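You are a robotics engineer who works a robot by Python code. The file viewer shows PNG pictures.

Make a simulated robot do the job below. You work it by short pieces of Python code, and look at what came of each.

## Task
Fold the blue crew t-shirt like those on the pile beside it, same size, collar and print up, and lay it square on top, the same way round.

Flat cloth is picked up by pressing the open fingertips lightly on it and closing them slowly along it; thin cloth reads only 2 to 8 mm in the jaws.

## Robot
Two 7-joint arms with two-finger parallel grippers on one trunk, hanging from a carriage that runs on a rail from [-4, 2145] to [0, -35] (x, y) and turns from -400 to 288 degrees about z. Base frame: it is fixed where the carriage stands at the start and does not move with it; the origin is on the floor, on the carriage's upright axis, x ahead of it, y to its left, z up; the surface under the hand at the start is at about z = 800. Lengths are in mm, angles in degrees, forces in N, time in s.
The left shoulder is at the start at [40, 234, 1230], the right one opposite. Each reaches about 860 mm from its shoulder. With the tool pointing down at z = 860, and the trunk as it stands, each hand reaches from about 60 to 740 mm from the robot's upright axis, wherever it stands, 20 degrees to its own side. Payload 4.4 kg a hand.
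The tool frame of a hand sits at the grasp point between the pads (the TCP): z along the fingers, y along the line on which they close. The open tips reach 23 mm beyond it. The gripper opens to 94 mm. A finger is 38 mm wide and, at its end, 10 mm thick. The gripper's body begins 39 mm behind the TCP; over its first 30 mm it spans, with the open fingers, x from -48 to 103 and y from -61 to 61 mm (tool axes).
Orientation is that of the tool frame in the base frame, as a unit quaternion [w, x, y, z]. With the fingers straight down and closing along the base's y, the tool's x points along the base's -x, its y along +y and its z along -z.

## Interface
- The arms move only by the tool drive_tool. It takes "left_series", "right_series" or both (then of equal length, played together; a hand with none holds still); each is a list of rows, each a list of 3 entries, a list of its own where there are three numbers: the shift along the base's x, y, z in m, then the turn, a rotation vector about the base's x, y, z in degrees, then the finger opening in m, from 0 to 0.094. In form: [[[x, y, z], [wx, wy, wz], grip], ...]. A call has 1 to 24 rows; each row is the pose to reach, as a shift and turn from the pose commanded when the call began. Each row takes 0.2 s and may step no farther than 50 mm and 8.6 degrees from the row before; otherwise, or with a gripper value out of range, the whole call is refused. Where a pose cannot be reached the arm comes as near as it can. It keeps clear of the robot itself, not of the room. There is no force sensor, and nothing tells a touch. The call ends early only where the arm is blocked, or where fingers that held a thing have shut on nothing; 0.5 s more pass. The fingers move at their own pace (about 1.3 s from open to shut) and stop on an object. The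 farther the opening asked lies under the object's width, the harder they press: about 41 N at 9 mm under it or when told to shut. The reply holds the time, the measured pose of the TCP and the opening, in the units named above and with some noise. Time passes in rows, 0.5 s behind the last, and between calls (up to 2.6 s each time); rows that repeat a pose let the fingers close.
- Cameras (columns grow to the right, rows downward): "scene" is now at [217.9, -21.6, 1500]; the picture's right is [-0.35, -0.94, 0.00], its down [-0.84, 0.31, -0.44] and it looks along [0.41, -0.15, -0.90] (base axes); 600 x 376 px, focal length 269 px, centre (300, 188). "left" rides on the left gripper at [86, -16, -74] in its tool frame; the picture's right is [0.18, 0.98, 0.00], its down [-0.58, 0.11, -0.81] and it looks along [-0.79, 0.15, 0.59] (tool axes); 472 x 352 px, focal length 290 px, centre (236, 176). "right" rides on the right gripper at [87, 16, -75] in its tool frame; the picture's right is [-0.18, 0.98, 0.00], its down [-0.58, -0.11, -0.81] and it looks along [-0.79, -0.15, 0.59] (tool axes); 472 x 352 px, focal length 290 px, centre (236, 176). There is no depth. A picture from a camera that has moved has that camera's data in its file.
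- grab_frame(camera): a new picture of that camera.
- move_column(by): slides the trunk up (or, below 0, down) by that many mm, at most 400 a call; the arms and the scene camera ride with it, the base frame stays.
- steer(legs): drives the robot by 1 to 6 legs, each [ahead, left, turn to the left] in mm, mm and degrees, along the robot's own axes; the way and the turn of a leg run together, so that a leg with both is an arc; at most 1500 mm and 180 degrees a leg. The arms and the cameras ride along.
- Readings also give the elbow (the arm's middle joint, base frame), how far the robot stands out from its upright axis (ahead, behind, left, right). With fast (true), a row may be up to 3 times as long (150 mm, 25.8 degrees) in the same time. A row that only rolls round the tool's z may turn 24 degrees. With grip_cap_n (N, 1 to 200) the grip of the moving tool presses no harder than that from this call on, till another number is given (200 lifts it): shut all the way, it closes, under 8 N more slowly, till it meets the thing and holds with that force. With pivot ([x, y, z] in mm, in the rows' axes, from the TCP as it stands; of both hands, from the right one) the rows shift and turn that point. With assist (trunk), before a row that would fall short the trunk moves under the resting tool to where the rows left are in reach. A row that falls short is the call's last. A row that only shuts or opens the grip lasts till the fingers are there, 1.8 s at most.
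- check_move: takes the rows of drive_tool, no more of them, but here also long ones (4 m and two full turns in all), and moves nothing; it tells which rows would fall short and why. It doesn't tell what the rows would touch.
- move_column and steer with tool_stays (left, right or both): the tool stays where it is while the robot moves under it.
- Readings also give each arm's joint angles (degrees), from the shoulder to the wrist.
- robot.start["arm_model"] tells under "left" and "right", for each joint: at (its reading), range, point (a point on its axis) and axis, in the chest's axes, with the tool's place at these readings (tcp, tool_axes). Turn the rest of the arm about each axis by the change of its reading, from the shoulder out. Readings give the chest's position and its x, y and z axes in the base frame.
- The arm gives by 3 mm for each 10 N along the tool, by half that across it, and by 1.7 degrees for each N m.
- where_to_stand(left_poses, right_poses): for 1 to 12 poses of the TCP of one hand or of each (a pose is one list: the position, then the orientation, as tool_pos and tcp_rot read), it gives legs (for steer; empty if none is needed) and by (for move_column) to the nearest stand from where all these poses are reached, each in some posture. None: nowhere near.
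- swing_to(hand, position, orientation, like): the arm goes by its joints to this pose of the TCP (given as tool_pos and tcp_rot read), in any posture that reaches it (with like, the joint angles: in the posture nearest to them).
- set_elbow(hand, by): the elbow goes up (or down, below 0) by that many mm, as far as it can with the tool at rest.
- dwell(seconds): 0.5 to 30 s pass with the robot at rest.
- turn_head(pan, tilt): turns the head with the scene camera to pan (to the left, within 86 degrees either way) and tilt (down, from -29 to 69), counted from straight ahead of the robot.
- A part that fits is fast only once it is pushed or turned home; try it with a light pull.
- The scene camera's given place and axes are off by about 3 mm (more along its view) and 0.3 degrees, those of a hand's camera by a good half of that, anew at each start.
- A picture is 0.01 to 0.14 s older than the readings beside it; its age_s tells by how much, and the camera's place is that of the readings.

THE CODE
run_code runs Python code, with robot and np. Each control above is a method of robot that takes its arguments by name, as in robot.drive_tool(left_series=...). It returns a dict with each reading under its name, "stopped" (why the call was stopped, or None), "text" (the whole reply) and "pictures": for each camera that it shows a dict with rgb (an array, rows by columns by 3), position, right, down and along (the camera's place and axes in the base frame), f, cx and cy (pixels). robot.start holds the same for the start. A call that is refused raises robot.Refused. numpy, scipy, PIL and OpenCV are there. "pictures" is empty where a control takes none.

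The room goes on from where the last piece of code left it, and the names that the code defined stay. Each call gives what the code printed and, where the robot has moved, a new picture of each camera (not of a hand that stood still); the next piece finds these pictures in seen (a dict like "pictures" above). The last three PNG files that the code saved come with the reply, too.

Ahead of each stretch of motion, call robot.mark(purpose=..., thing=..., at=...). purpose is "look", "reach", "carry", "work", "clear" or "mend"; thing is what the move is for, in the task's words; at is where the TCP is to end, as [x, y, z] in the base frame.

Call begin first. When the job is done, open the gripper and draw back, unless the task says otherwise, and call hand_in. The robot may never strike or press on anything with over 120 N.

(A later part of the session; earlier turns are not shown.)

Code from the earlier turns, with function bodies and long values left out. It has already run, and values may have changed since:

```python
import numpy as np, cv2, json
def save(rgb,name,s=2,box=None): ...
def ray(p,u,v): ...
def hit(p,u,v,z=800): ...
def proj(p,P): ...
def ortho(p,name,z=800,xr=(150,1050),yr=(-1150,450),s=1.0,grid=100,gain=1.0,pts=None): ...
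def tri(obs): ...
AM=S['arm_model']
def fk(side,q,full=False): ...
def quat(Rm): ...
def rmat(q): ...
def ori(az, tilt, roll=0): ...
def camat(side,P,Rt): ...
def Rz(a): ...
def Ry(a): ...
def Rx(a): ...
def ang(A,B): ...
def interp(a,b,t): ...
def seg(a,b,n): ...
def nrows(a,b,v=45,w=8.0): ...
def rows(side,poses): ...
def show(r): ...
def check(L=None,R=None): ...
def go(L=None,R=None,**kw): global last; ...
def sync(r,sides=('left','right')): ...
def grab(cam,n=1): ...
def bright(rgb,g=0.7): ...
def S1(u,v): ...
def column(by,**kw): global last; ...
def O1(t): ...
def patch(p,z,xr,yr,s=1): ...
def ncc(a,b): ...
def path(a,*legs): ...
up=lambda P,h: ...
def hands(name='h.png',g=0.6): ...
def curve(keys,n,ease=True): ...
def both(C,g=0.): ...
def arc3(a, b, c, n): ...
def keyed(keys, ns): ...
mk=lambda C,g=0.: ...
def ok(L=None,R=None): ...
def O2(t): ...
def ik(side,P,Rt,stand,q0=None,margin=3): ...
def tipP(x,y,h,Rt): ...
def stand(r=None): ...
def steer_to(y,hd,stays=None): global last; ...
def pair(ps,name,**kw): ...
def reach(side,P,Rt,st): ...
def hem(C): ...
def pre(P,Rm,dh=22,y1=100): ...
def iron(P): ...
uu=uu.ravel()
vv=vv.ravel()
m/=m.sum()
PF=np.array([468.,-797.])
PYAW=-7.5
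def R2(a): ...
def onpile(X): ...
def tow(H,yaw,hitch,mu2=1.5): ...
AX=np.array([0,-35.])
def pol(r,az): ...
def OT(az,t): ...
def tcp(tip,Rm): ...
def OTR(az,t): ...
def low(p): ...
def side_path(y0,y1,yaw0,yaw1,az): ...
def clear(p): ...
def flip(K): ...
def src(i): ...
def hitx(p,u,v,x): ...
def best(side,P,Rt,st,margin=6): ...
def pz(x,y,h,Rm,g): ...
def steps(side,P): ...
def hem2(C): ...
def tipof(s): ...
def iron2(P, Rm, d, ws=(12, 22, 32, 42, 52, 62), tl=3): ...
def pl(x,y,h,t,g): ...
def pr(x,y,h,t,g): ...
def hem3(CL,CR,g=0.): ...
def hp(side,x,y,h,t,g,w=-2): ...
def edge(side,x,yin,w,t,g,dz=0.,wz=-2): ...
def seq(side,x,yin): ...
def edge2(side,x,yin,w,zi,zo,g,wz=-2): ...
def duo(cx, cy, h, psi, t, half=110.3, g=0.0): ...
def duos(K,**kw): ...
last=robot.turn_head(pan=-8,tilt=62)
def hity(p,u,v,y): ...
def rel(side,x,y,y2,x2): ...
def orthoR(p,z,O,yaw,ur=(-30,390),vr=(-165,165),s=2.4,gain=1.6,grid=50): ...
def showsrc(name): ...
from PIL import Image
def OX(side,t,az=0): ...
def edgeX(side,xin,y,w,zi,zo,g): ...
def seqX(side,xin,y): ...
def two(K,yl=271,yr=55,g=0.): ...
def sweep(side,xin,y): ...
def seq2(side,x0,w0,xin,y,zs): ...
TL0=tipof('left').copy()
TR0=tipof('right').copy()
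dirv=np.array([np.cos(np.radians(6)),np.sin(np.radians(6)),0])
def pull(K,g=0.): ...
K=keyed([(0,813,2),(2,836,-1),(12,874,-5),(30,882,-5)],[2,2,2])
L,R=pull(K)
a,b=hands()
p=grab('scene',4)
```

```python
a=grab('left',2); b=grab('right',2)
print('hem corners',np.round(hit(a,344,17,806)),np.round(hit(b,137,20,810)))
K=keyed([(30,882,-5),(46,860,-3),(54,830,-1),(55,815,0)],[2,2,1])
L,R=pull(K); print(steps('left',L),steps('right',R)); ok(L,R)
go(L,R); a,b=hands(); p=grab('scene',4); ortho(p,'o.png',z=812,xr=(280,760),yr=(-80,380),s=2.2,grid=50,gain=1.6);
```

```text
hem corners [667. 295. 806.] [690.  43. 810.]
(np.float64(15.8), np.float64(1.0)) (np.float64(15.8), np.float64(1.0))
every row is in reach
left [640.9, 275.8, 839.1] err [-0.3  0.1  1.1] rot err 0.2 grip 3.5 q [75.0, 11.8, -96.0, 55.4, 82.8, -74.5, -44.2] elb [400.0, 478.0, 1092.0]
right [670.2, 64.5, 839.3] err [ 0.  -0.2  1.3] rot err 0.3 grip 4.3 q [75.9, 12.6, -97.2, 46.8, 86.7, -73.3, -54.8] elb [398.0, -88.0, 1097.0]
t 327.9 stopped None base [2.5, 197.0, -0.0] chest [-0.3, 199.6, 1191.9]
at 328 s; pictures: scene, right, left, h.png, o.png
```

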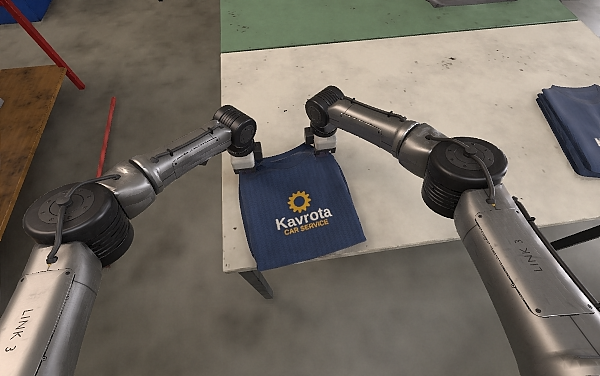

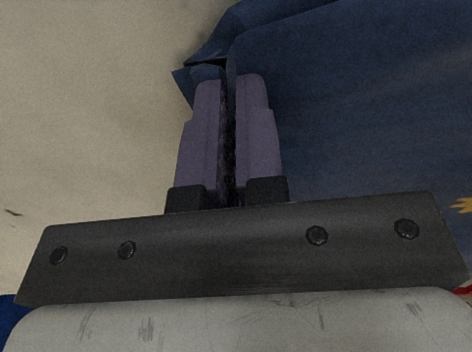

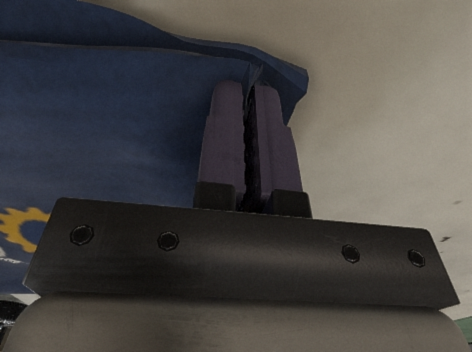

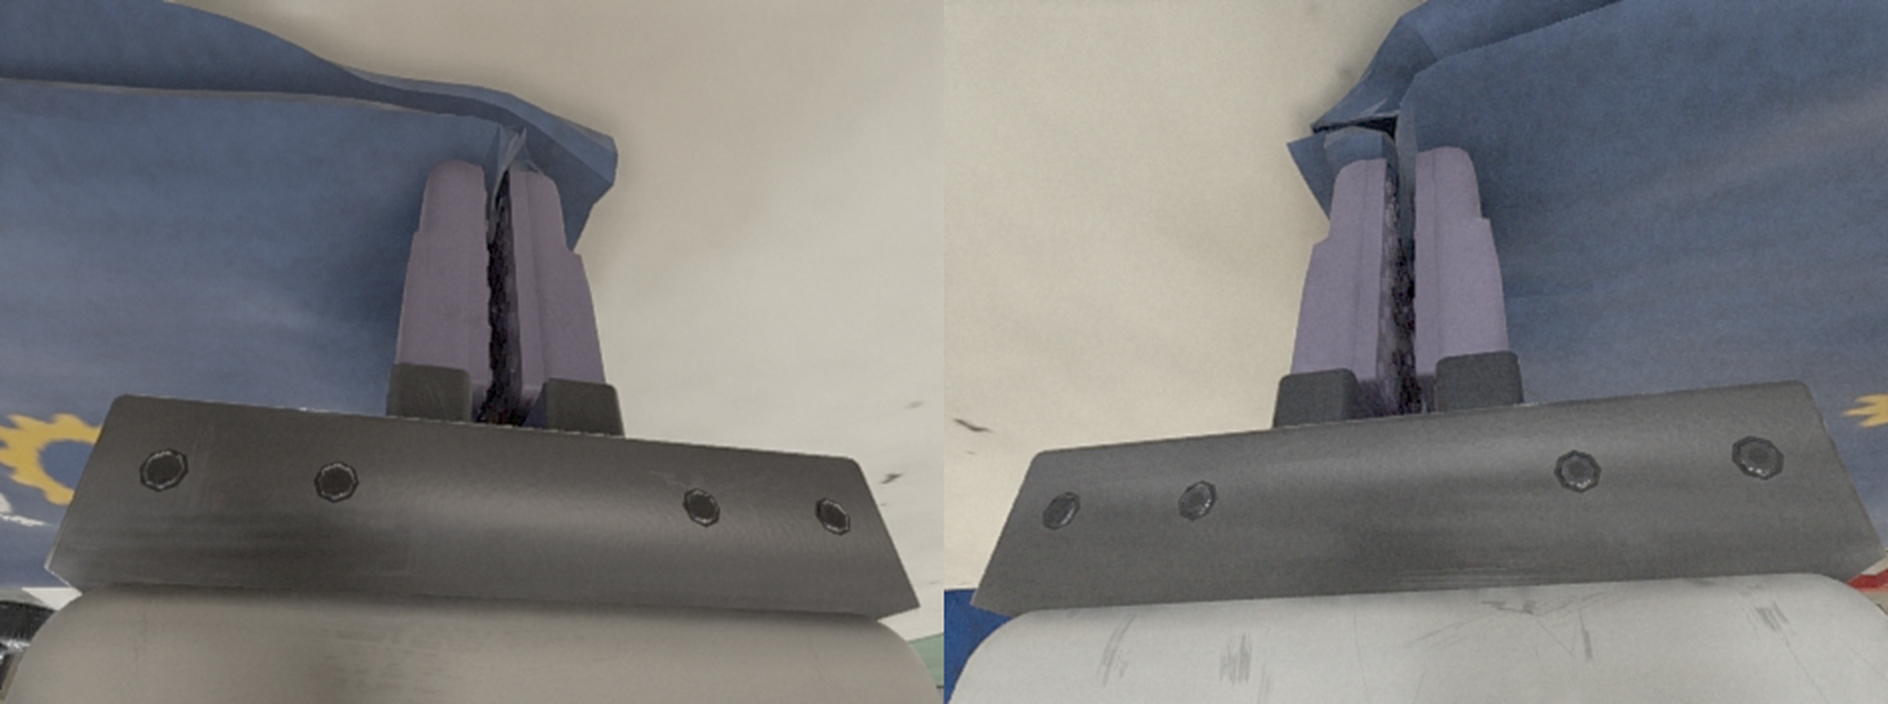

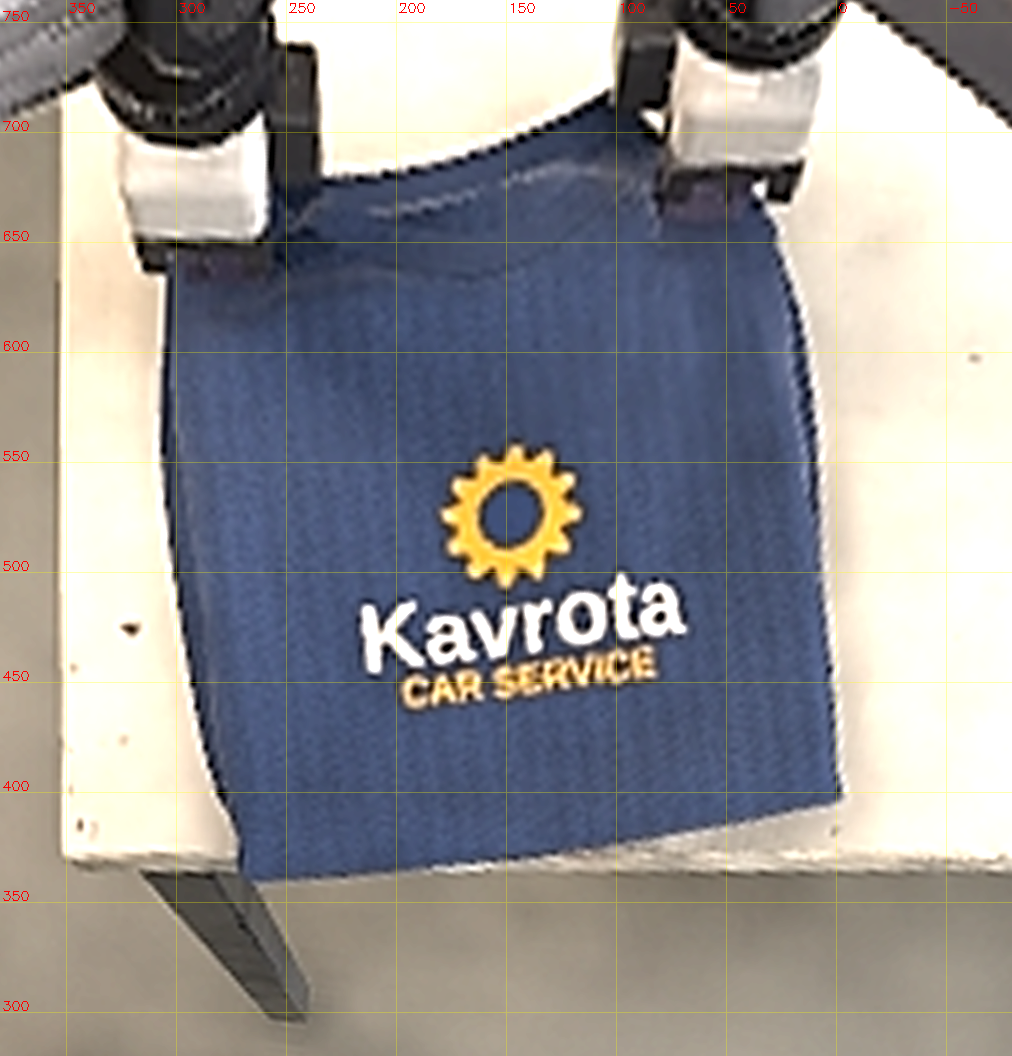

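```python
a0=tipof('left').copy(); b0=tipof('right').copy(); c0=(a0+b0)/2
def rigid(dx,dy,az,z):
    M=Rz(az); out=[]
    for s,q in(('left',a0),('right',b0)):
        t=c0+M@(q-c0)+[dx,dy,0]; t[2]=z; A=OX(s,0,az); out.append([tcp(t,A),A,0.])
    return out
K=keyed([(0,0,0,815),(0,0,0,812),(-18,-11,-4.5,812),(-38,-24,-9.5,812)],[1,3,3])
P=[rigid(*k) for k in K]; L=[q[0] for q in P]; R=[q[1] for q in P]
print(L[-1][0],R[-1][0]); print(steps('left',L),steps('right',R)); ok(L,R)
robot.mark(purpose='work',thing='blue crew t-shirt',at=[float(v) for v in R[-1][0]])
go(L,R); a,b=hands(); p=grab('scene',4); ortho(p,'o.png',z=812,xr=(280,760),yr=(-80,380),s=2.2,grid=50,gain=1.6);
```

```text
[620.79698615 252.69620181 835.        ] [614.58396528  39.80192915 835.        ]
(np.float64(5.9), np.float64(1.9)) (np.float64(12.0), np.float64(1.9))
every row is in reach
left [622.2, 253.9, 836.6] err [1.4 1.2 1.6] rot err 0.3 grip 3.5 q [74.8, 11.4, -96.6, 59.9, 81.6, -74.6, -48.4] elb [400.0, 476.0, 1090.0]
right [616.0, 40.7, 837.3] err [1.4 0.9 2.3] rot err 0.4 grip 4.3 q [76.8, 24.3, -100.0, 69.1, 84.2, -71.2, -34.2] elb [381.0, -162.0, 1105.0]
t 329.9 stopped None base [2.5, 197.0, -0.0] chest [0.2, 199.8, 1191.4]
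at 330 s; pictures: scene, right, left, h.png, o.png
```

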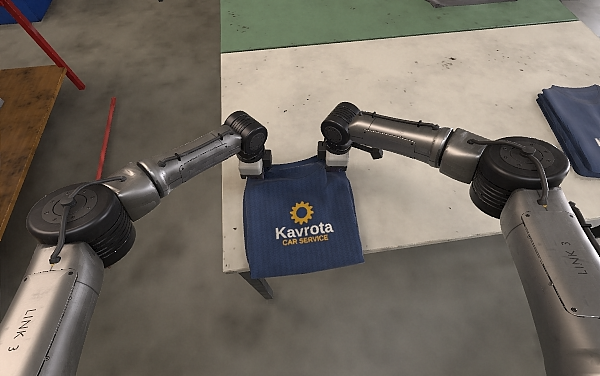

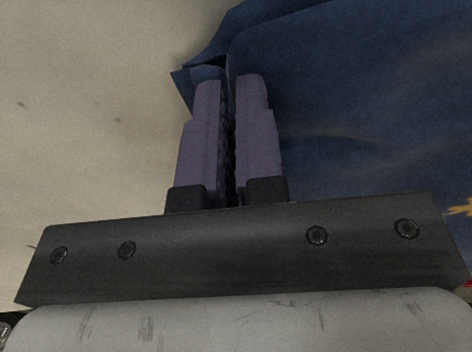

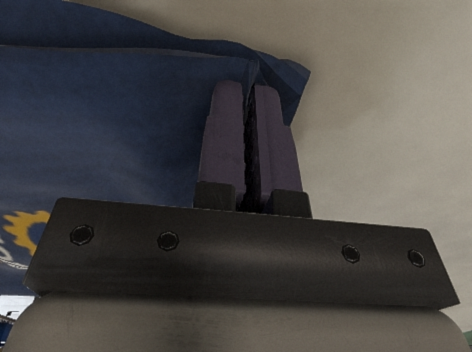

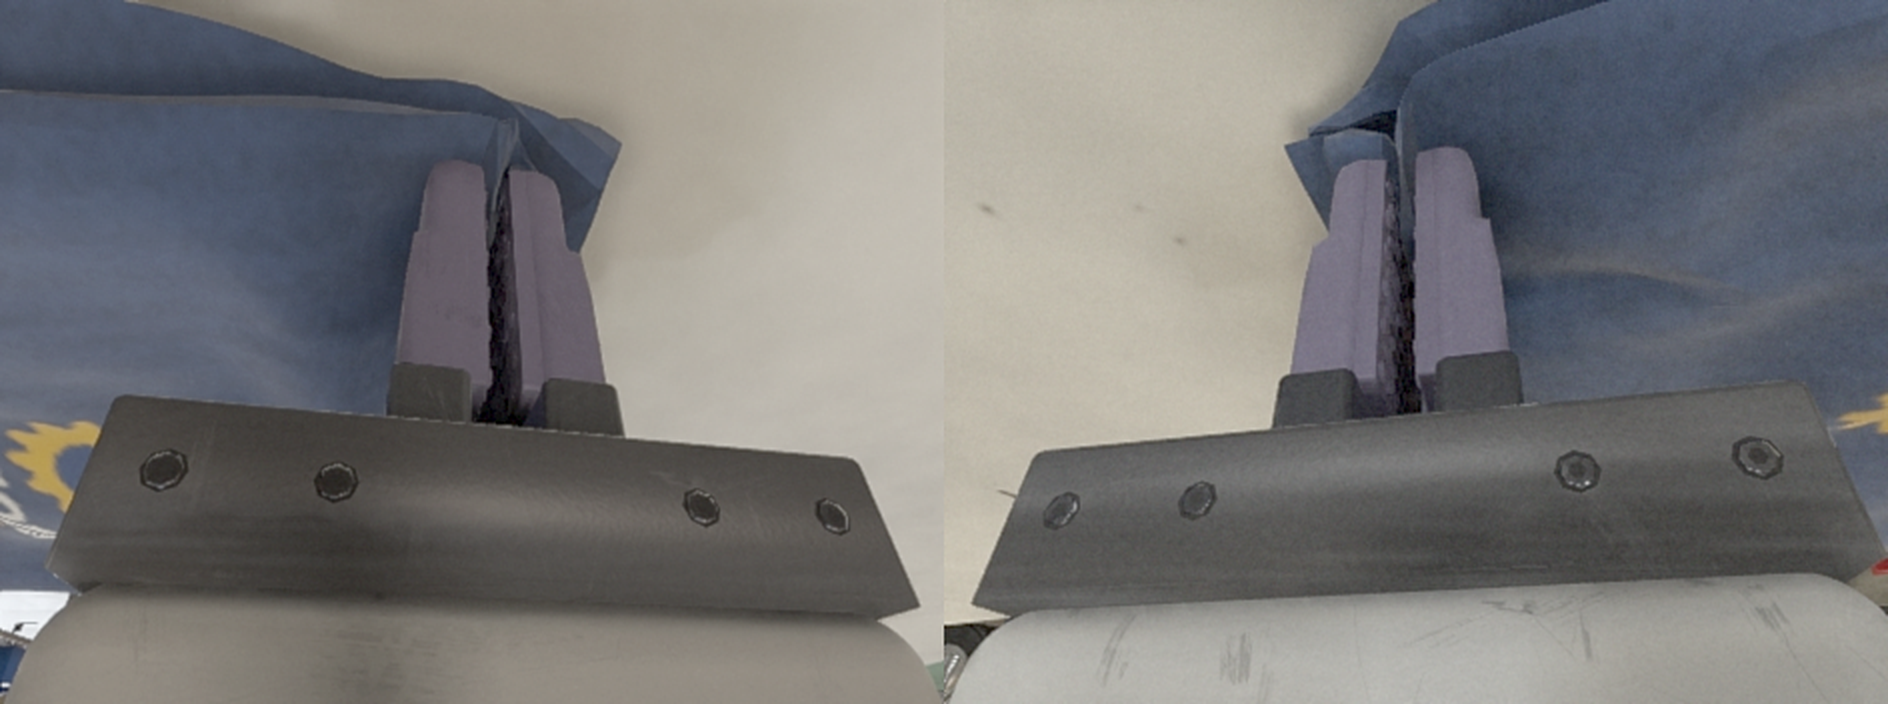

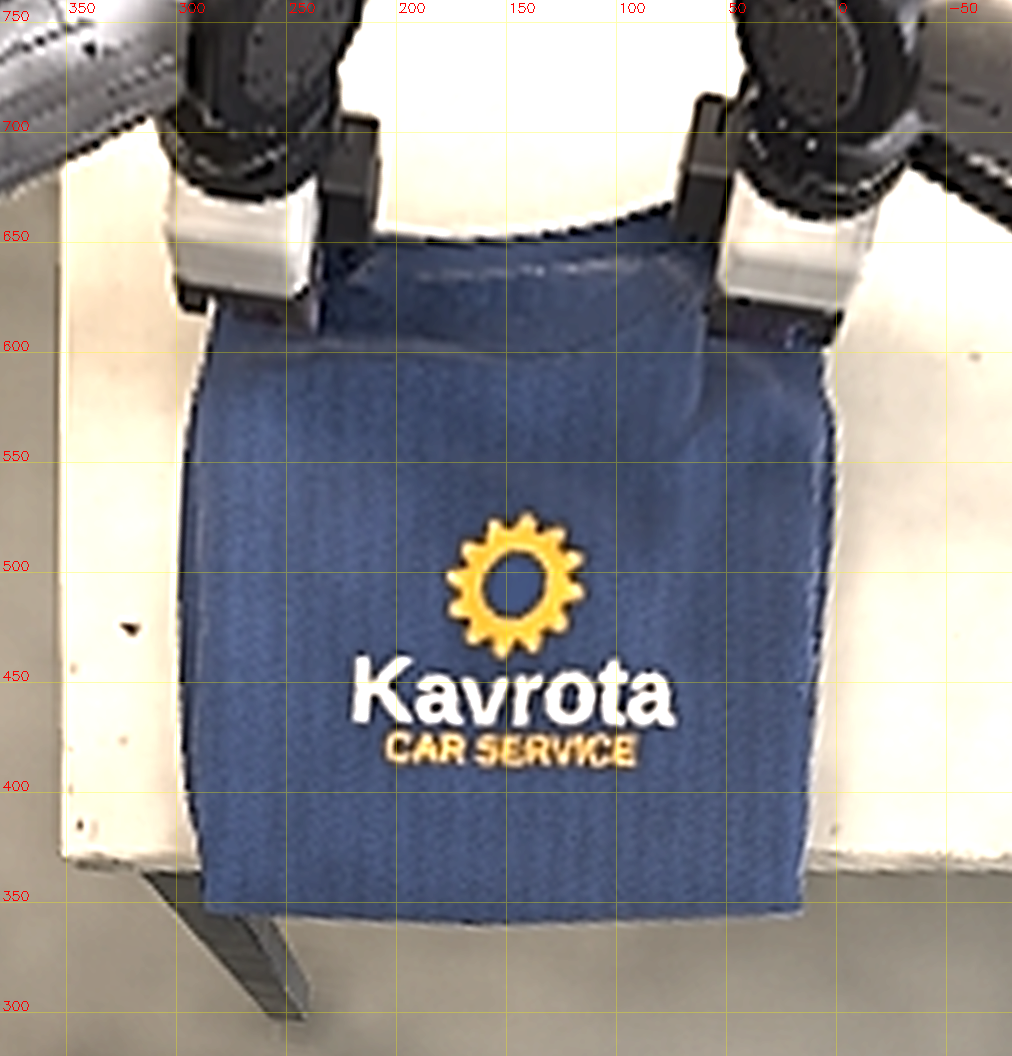

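```python
def edgeA(side,I0,az,w,zi,zo,g):
    # I0: xy of the inner pad's face
    t=-np.degrees(np.arcsin((zi-zo)/(w+10))); A=OX(side,t,az); e=Rz(az)@np.array([1.,0,0]); xh=Rz(az)@np.array([np.cos(np.radians(t)),0,np.sin(np.radians(t))])
    I=np.array([I0[0],I0[1],zi])-5*e; return [I+(w/2+5)*xh-23*A[:,2],A,g]
P=[rigid(-43,-25,-10,812),rigid(-48,-26,-10.5,812)]; L=[q[0] for q in P]; R=[q[1] for q in P]
IL=L[-1][0][:2]-[2,0]; IR=R[-1][0][:2]-[2,0]; print(IL,IR)
sw=[(6,812,812,0.014),(14,811.8,812,0.024),(24,811.6,811.8,0.034),(34,811.5,811,0.044),(44,811.5,810,0.054),(54,811.5,809,0.062),(62,811.5,808.5,0.066)]
L+=[edgeA('left',IL,-10.5,*s) for s in sw]; R+=[edgeA('right',IR,-10.5,*s) for s in sw]
print(steps('left',L),steps('right',R)); ok(L,R)
robot.mark(purpose='work',thing='blue crew t-shirt',at=[float(v) for v in R[-1][0]])
go(L,R); a,b=hands(); p=grab('scene',4); ortho(p,'o.png',z=812,xr=(280,760),yr=(-80,380),s=2.2,grid=50,gain=1.6);
```

```text
[610.6542717  250.62577332] [600.72667973  37.87235764]
(np.float64(5.4), np.float64(1.0)) (np.float64(6.0), np.float64(1.0))
every row is in reach
left [641.6, 245.1, 833.5] err [-0.4  0.3  0.5] rot err 0.1 grip 66.2 q [74.1, 5.8, -95.0, 47.6, 83.9, -76.6, -57.0] elb [401.0, 439.0, 1086.0]
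right [631.8, 32.3, 833.7] err [-0.3  0.2  0.7] rot err 0.3 grip 65.9 q [75.9, 21.8, -98.3, 61.1, 86.9, -73.3, -39.2] elb [385.0, -147.0, 1099.0]
t 332.1 stopped None base [2.5, 197.0, -0.0] chest [-0.4, 199.6, 1191.4]
at 332 s; pictures: scene, right, left, h.png, o.png
```

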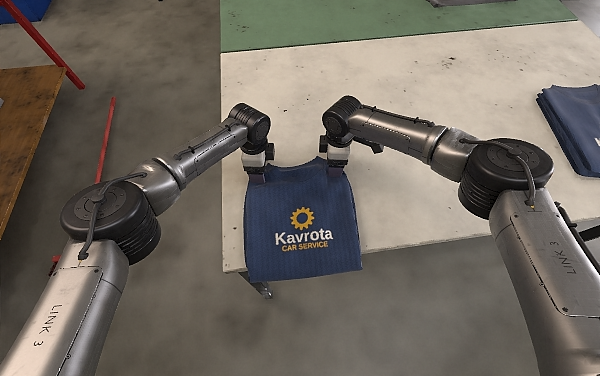

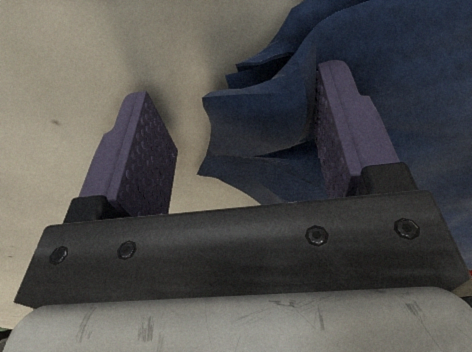

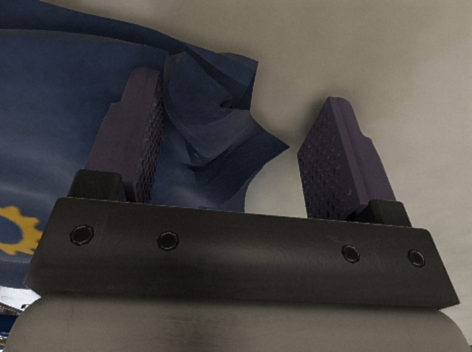

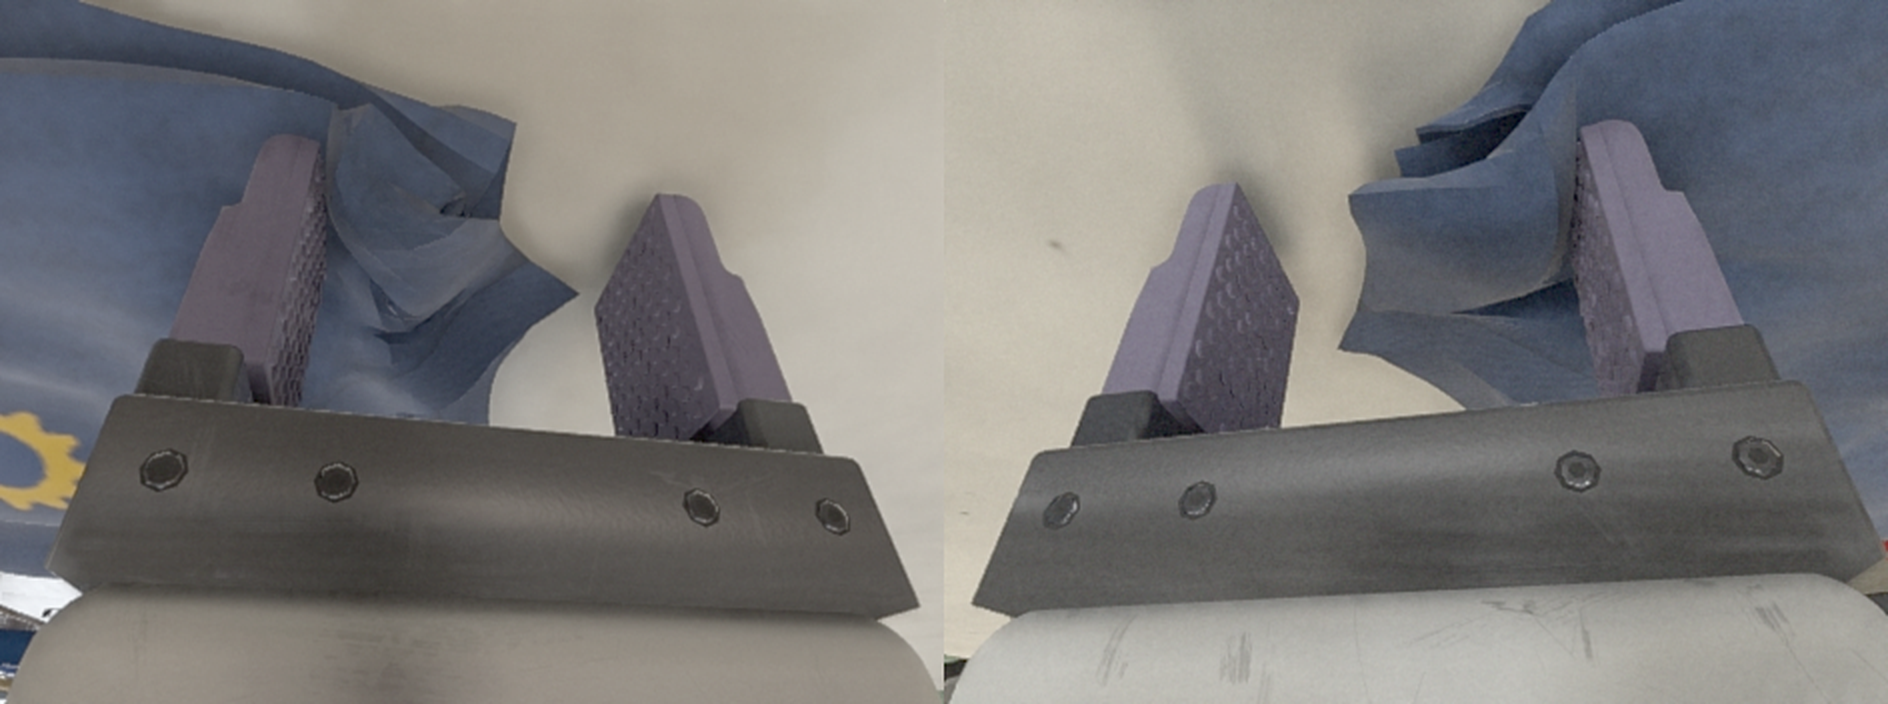

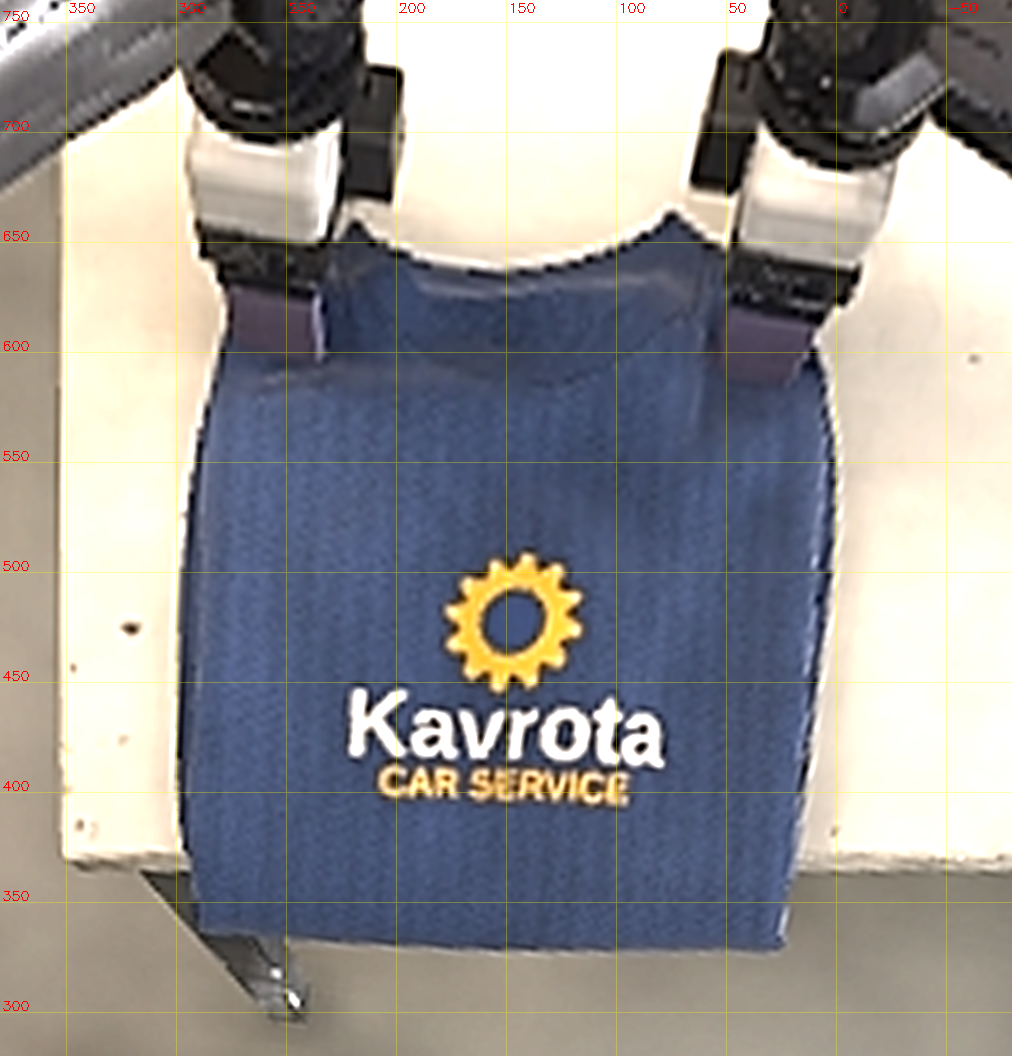

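```python
def ironS(side,I0,I1,az0,az):
    I0=np.array(I0,float); I1=np.array(I1,float)
    out=[edgeA(side,I0,az0,66,826,824,0.064),edgeA(side,I0-[3,0],az0,60,850,849,0.04),edgeA(side,(I0+I1)/2,(az0+az)/2,42,858,858,0.0),edgeA(side,I1,az,24,854,854,0.0),edgeA(side,I1,az,6,838,838,0.),edgeA(side,I1,az,0,820,820.3,0.),edgeA(side,I1,az,0,810.3,810.8,0.)]
    for w,zo,g in[(6,811.2,0.012),(16,811.8,0.024),(28,812.3,0.036),(40,812.7,0.048),(52,813,0.060),(64,813,0.072),(76,812.5,0.084),(87,811,0.092),(92,810,0.092)]:
        out.append(edgeA(side,I1,az,w,810.3,zo,g))
    return out
L=ironS('left',IL,(574,252),-10.5,-3); R=ironS('right',IR,(564,44),-10.5,-4)
print(steps('left',L),steps('right',R)); ok(L,R)
robot.mark(purpose='work',thing='blue crew t-shirt',at=[float(v) for v in R[-1][0]])
go(L,R); a,b=hands(); p=grab('scene',4); ortho(p,'o.png',z=812,xr=(280,760),yr=(-80,380),s=2.2,grid=50,gain=1.6);
```

```text
(np.float64(27.6), np.float64(3.8)) (np.float64(27.9), np.float64(3.4))
every row is in reach
left [619.8, 250.5, 833.7] err [-0.2  0.9  0.6] rot err 0.1 grip 91.5 q [74.3, 11.1, -96.3, 59.7, 81.0, -74.5, -41.9] elb [400.0, 473.0, 1088.0]
right [609.5, 40.8, 833.6] err [-0.5  0.   0.5] rot err 0.3 grip 91.8 q [76.4, 24.6, -100.0, 70.0, 83.7, -71.2, -38.7] elb [380.0, -164.0, 1103.9]
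t 335.9 stopped None base [2.5, 197.0, -0.0] chest [-0.4, 199.6, 1192.6]
at 336 s; pictures: scene, right, left, h.png, o.png
```

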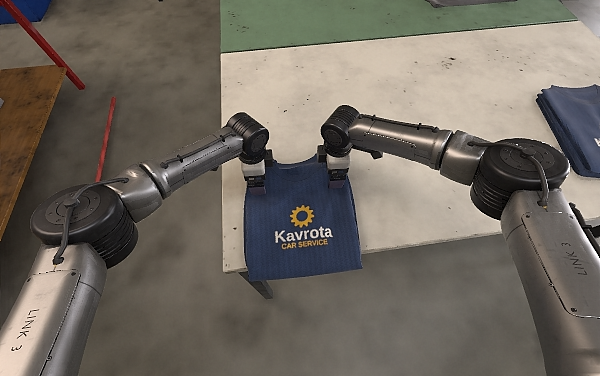

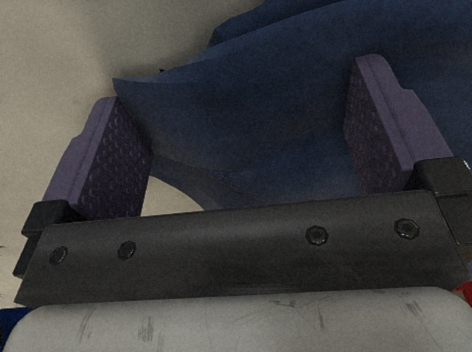

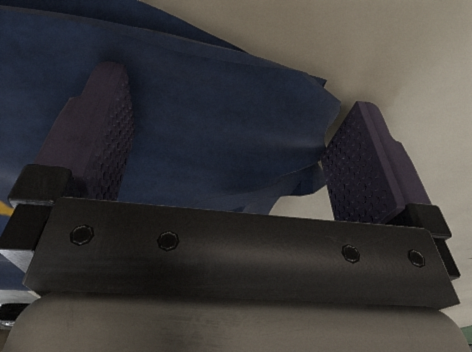

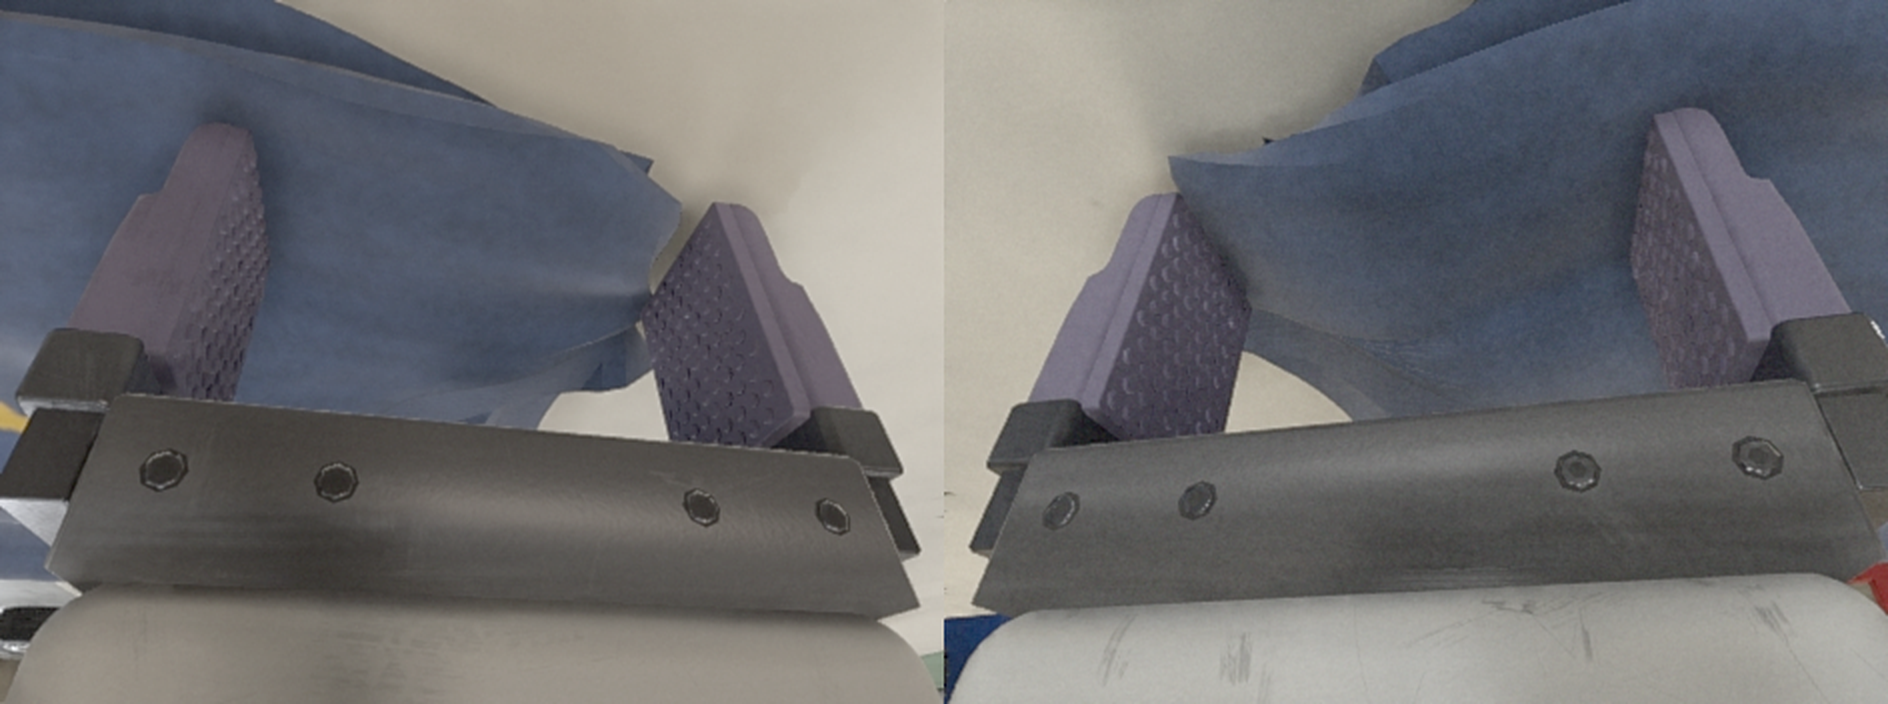

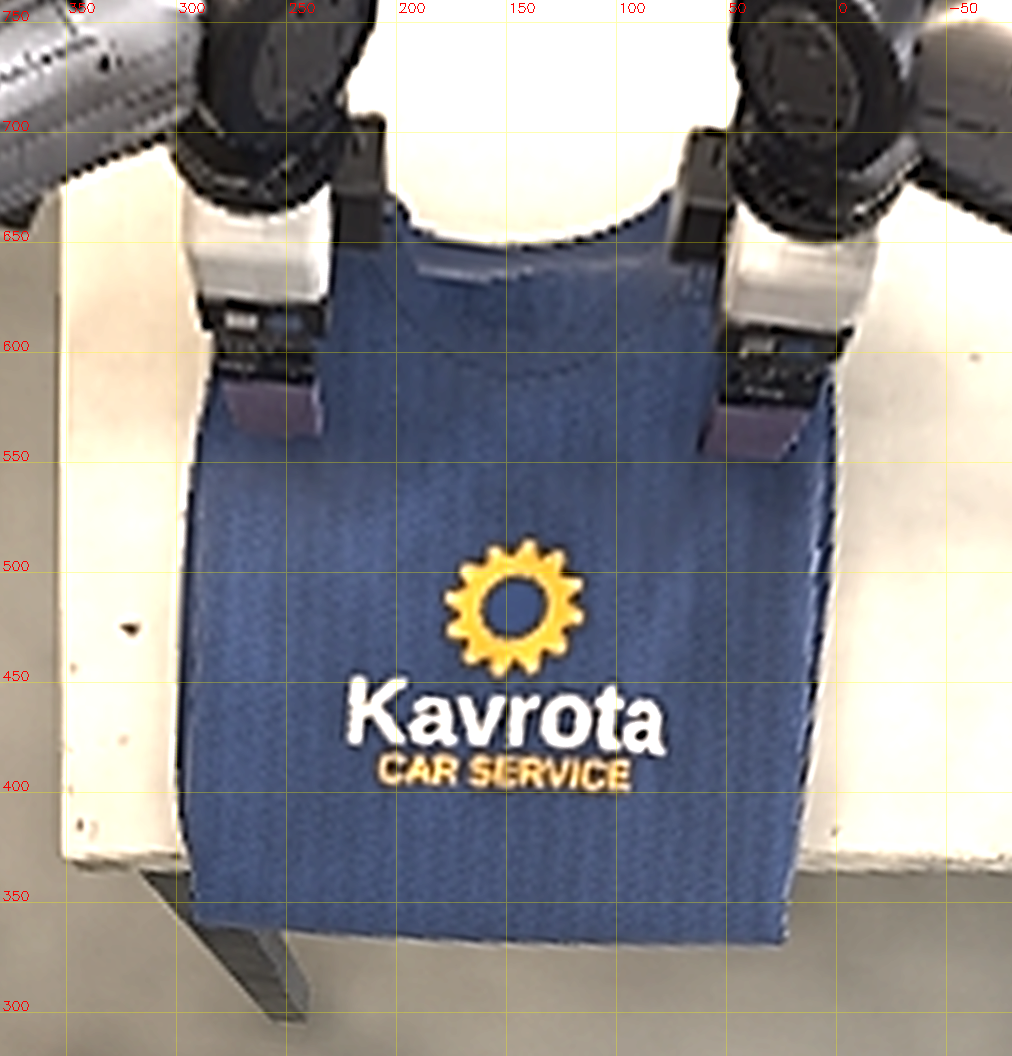

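```python
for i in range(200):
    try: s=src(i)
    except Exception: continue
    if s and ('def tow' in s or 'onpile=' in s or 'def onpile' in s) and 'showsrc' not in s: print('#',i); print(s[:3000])
print(uu.min(),uu.max(),vv.min(),vv.max(),m.sum(),(m*uu).sum(),len(uu),AX,PF,PYAW)
print(last['text'])
```

```text
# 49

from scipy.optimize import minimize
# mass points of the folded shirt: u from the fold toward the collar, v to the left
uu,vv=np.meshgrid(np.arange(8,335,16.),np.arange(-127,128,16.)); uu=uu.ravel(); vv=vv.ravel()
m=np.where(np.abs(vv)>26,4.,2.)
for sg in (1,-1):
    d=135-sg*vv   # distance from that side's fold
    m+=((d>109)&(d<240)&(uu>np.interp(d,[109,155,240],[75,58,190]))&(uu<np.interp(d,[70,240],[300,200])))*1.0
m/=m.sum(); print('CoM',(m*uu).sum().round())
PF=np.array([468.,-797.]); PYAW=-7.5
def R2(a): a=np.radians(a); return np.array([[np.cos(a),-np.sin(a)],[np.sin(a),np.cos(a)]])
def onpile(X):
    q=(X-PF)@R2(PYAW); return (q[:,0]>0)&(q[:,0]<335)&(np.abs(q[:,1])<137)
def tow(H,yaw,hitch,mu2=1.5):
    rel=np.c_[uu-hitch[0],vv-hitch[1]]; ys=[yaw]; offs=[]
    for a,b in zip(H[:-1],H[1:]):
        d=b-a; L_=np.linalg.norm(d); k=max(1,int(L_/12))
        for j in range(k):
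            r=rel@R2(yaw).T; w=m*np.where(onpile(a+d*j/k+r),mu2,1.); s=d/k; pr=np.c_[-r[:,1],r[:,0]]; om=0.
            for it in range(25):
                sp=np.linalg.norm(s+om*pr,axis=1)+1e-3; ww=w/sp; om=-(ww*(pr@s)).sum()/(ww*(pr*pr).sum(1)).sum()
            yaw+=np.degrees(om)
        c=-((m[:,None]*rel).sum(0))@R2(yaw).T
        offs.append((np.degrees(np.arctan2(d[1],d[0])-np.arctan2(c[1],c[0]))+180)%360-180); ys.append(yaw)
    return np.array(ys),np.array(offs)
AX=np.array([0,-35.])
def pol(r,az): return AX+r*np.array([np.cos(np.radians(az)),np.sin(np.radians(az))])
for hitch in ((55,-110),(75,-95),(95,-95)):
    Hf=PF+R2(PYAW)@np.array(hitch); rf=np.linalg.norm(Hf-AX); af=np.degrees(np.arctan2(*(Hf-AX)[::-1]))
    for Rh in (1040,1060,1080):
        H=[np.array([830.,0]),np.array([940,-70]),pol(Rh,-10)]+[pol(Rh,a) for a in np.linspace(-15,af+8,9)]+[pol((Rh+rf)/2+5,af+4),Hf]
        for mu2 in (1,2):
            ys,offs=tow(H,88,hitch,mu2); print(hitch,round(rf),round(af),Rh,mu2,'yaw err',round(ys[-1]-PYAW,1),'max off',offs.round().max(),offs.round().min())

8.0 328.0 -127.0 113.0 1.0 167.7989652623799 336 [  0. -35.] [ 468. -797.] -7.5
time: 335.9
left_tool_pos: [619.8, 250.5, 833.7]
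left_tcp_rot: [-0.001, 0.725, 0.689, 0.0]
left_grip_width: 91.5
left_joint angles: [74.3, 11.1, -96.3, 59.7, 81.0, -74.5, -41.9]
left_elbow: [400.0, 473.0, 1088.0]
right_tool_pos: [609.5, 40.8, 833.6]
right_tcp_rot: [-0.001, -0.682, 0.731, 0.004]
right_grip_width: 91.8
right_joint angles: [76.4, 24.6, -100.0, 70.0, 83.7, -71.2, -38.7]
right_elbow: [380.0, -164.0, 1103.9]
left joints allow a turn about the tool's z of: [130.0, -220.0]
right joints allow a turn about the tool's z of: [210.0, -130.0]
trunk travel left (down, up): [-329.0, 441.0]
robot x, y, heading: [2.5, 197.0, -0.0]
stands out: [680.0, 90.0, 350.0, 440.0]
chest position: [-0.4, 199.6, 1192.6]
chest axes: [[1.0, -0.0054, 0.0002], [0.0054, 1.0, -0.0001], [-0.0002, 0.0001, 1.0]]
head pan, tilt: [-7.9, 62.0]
at 336 s; pictures: none, as the robot has not moved
```

```python
uu,vv=np.meshgrid(np.arange(8,338,16.),np.arange(-136,137,16.)); uu=uu.ravel(); vv=vv.ravel()
m=np.where(np.abs(vv)>26,4.,2.)
for sg in (1,-1):
    d=135-sg*vv; m+=((d>109)&(d<240)&(uu>np.interp(d,[109,155,240],[75,58,190]))&(uu<np.interp(d,[70,240],[300,200])))*1.0
m/=m.sum()
HITCH=(24,-108)
Hf=PF+R2(PYAW)@np.array(HITCH); print(Hf,np.linalg.norm(Hf-AX),np.degrees(np.arctan2(*(Hf-AX)[::-1])))
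from scipy.interpolate import CubicSpline
def spl(K,ds=15):
    K=np.array(K,float); s=np.r_[0,np.cumsum(np.linalg.norm(np.diff(K,axis=0),axis=1))]; cs=CubicSpline(s,K,bc_type='natural')
    P=cs(np.linspace(0,s[-1],2000)); t=np.r_[0,np.cumsum(np.linalg.norm(np.diff(P,axis=0),axis=1))]
    n=int(round(t[-1]/ds)); tt=np.linspace(0,t[-1],n+1); return np.c_[np.interp(tt,t,P[:,0]),np.interp(tt,t,P[:,1])]
def outline(h,yaw,hitch=None):
    hitch=hitch or HITCH
    Q=np.array([(0,-137),(332,-137),(352,-75),(352,75),(332,137),(0,137)],float)-hitch; return h+Q@R2(yaw).T
def drawplan(H,ys,name='plan.png',every=8):
    s=0.7; im=np.full((int(1150*s),int(1650*s),3),255,np.uint8); f=lambda P:np.c_[(450-np.atleast_2d(P)[:,1])*s,(1250-np.atleast_2d(P)[:,0])*s].astype(np.int32)
    cv2.polylines(im,[f([(373,355),(1195,355),(1195,-1140),(373,-1140)])],True,(0,0,0),1)
    cv2.fillPoly(im,[f(outline(Hf,PYAW))],(190,200,255))
    for r in(1000,1050): cv2.polylines(im,[f([pol(r,a) for a in range(-80,10,2)])],False,(200,200,200),1)
    for i in list(range(0,len(H),every))+[len(H)-1]: cv2.polylines(im,[f(outline(H[i],ys[i]))],True,(0,120,0),1)
    cv2.polylines(im,[f(H)],False,(255,0,0),2); Image.fromarray(im).save(name)
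for Rh in (1020,1040,1055):
  for a0 in (-26,-32):
    K=[(360,46),(400,-25),(470,-115),(570,-205),(700,-295),(815,-385) if a0==-26 else (790,-400),pol(Rh-15,a0-2),pol(Rh,-38),pol(Rh,-45),pol(Rh-3,-52),pol((Rh+990)/2+3,-57.5),Hf]
    H=spl(K)
    out=[]
    for mu2 in (1,2,3):
        ys,offs=tow(H,-2.5,HITCH,mu2); out.append(round(ys[-1]-PYAW,1))
    NLx=min(outline(h,y)[-1][0] for h,y in zip(H,ys)); FRx=max(outline(h,y)[:,0].max() for h,y in zip(H,ys))
    print(Rh,a0,'yaw err',out,'offs',offs.max().round(),offs.min().round(),'ymax',ys.max().round(),'NL',round(NLx),'far',round(FRx),'len',len(H)*15)
    if Rh==1040 and a0==-32: drawplan(H,ys); print(np.round(offs[::4]),np.round(ys[::4]))
```

```text
[ 477.69784791 -907.20867364] 994.4562354757697 -61.291027302023544
1020 -26 yaw err [np.float64(11.7), np.float64(11.5), np.float64(11.3)] offs 81.0 -50.0 ymax 95.0 NL 300 far 1004 len 1395
1020 -32 yaw err [np.float64(12.9), np.float64(12.6), np.float64(12.3)] offs 80.0 -40.0 ymax 89.0 NL 300 far 983 len 1335
1040 -26 yaw err [np.float64(7.6), np.float64(6.5), np.float64(5.7)] offs 80.0 -51.0 ymax 96.0 NL 300 far 1019 len 1425
1040 -32 yaw err [np.float64(8.9), np.float64(7.7), np.float64(6.8)] offs 80.0 -41.0 ymax 89.0 NL 300 far 996 len 1365
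[ 80.  71.  65.  57.  50.  44.  39.  30.  17.   6.  -1.  -6. -11. -20.
 -32. -40. -40. -36. -29. -26. -27. -29. -28.] [-2. 10. 22. 35. 47. 58. 69. 78. 85. 88. 89. 88. 86. 82. 76. 66. 56. 46.
 37. 29. 20. 12.  3.]
1055 -26 yaw err [np.float64(4.6), np.float64(2.7), np.float64(1.5)] offs 81.0 -52.0 ymax 96.0 NL 300 far 1031 len 1455
1055 -32 yaw err [np.float64(5.9), np.float64(4.0), np.float64(2.6)] offs 80.0 -42.0 ymax 89.0 NL 300 far 1006 len 1395
at 336 s; pictures: plan.png
```

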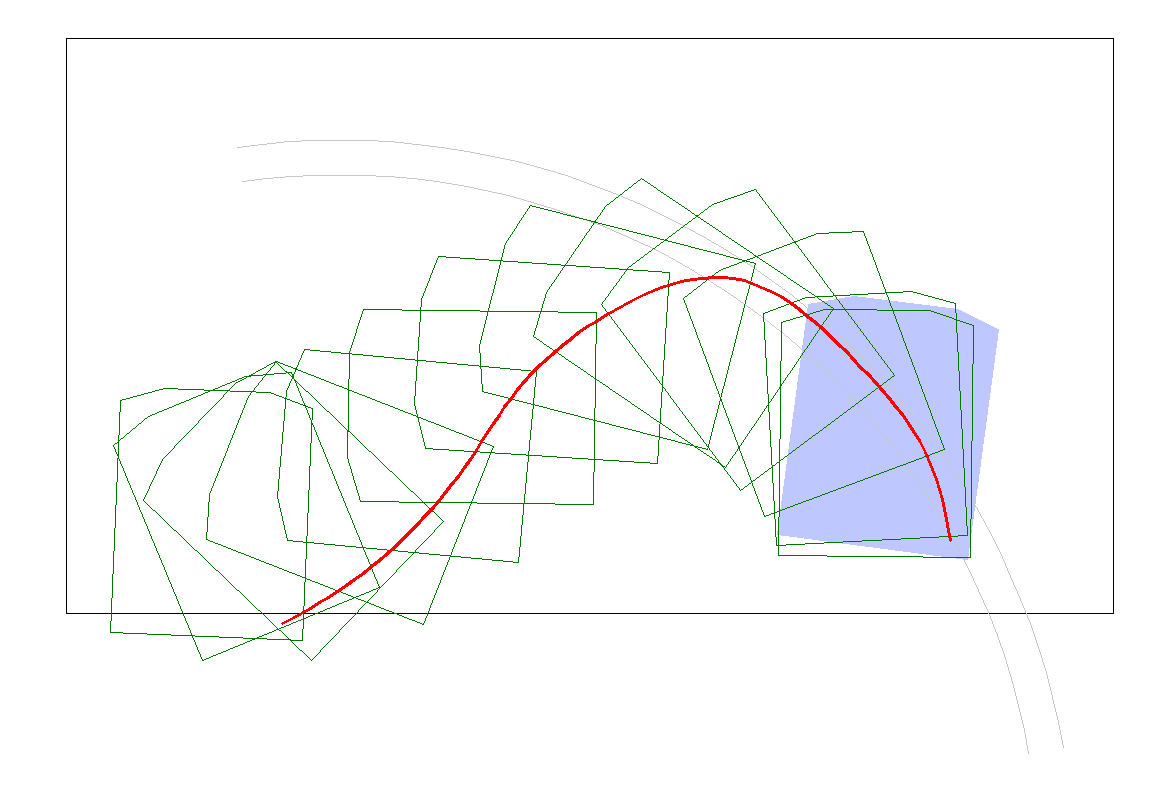

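```python
p=grab('scene',6)
im=ortho(p,'o.png',z=800,xr=(300,440),yr=(-100,120),s=5,grid=10,gain=1.3)
def clampP(x,y,z,az,t,g=0.): A=OTR(az,t); return [tcp((x,y,z),A),A,g]
print(tipof('right'))
for az in(-25,-33,-40):
    K=keyed([(609,41,810.6,-4,0),(602,42,858,-5,3),(505,52,912,-12,22),(395,68,900,az+8,48),(326,70,846,az,67),(330,46-30*np.tan(np.radians(az)),814,az,70),(360,46,811,az,70)],[2,4,4,4,2,2])
    R=[clampP(*k,0.08) for k in K]; print(az,steps('right',R)); r=check(None,R)
    print(np.round(best('right',R[-1][0],R[-1][1],(200,0,1192))[1]))
for r_,az,fa,t in[(1040,-28,20,62),(1070,-35,5,62),(1070,-35,-2,62),(1075,-45,-12,62),(1075,-53,-25,62),(1085,-53,-25,65),(994,-61.3,-40,62)]:
    P=clampP(*pol(r_,az),870,fa,t)
    print(r_,az,fa,t,[ (round(e,1),np.round(q).tolist()) for e,q in [best('right',P[0],P[1],(-35,32,zc),margin=3) for zc in(1060,1000)]])
print(AM['right']['range'])
```

```text
[609.88772626  40.7912176  810.15      ]
-25 (np.float64(34.6), np.float64(7.0))
every row is in reach
[  19.   32.  -81.  124.  -47. -109.    2.]
-33 (np.float64(34.6), np.float64(7.8))
right hand would fall short: row 14, 15, 16, 17, 18 (row 14: joint 3, 6 at its end (1 is at the shoulder); short by 14.0 mm and 2.0 degrees; another posture of the arm reaches the last pose; with assist the robot looks for a place from which the rows are in reach)
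[  10.   26.  -70.  121.  -53. -109.   -4.]
-40 (np.float64(34.6), np.float64(9.1))
right hand would fall short: row 15, 16, 17, 18 (row 15: joint 3, 6 at its end (1 is at the shoulder); short by 18.0 mm and 2.0 degrees; another posture of the arm reaches the last pose; with assist the robot looks for a place from which the rows are in reach)
[   5.   20.  -62.  118.  -59. -109.   -7.]
1040 -28 20 62 [(np.float64(10.8), [62.0, 62.0, 5.0, 10.0, 77.0, -51.0, -161.0]), (np.float64(5.8), [72.0, 63.0, -1.0, 10.0, 71.0, -55.0, -156.0])]
1070 -35 5 62 [(np.float64(16.6), [53.0, 71.0, -22.0, 10.0, 109.0, -40.0, -155.0]), (np.float64(11.3), [65.0, 71.0, -6.0, 10.0, 79.0, -47.0, -150.0])]
1070 -35 -2 62 [(np.float64(6.2), [54.0, 68.0, 4.0, 10.0, 77.0, -39.0, -148.0]), (np.float64(0.8), [69.0, 73.0, -43.0, 11.0, 107.0, -40.0, -143.0])]
1075 -45 -12 62 [(np.float64(7.9), [17.0, 78.0, 29.0, 10.0, 93.0, -40.0, -151.0]), (np.float64(2.6), [26.0, 83.0, 12.0, 10.0, 98.0, -43.0, -146.0])]
1075 -53 -25 62 [(np.float64(4.5), [-14.0, 86.0, -97.0, 10.0, 84.0, 37.0, 14.0]), (np.float64(0.0), [126.0, 102.0, -98.0, 17.0, 103.0, -39.0, -138.0])]
1085 -53 -25 65 [(np.float64(11.2), [-18.0, 85.0, -87.0, 10.0, 83.0, 35.0, 9.0]), (np.float64(5.0), [131.0, 100.0, -106.0, 10.0, 113.0, -37.0, -147.0])]
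994 -61.3 -40 62 [(np.float64(0.0), [75.0, 128.0, -117.0, 63.0, 48.0, 2.0, -21.0]), (np.float64(0.0), [63.0, 130.0, -109.0, 66.0, 13.0, 3.0, 20.0])]
[[-66.0, 170.0], [-23.0, 147.0], [-147.0, 147.0], [2.0, 144.0], [-164.0, 164.0], [-115.0, 115.0], [-172.0, 172.0]]
at 336 s; pictures: scene, o.png
```

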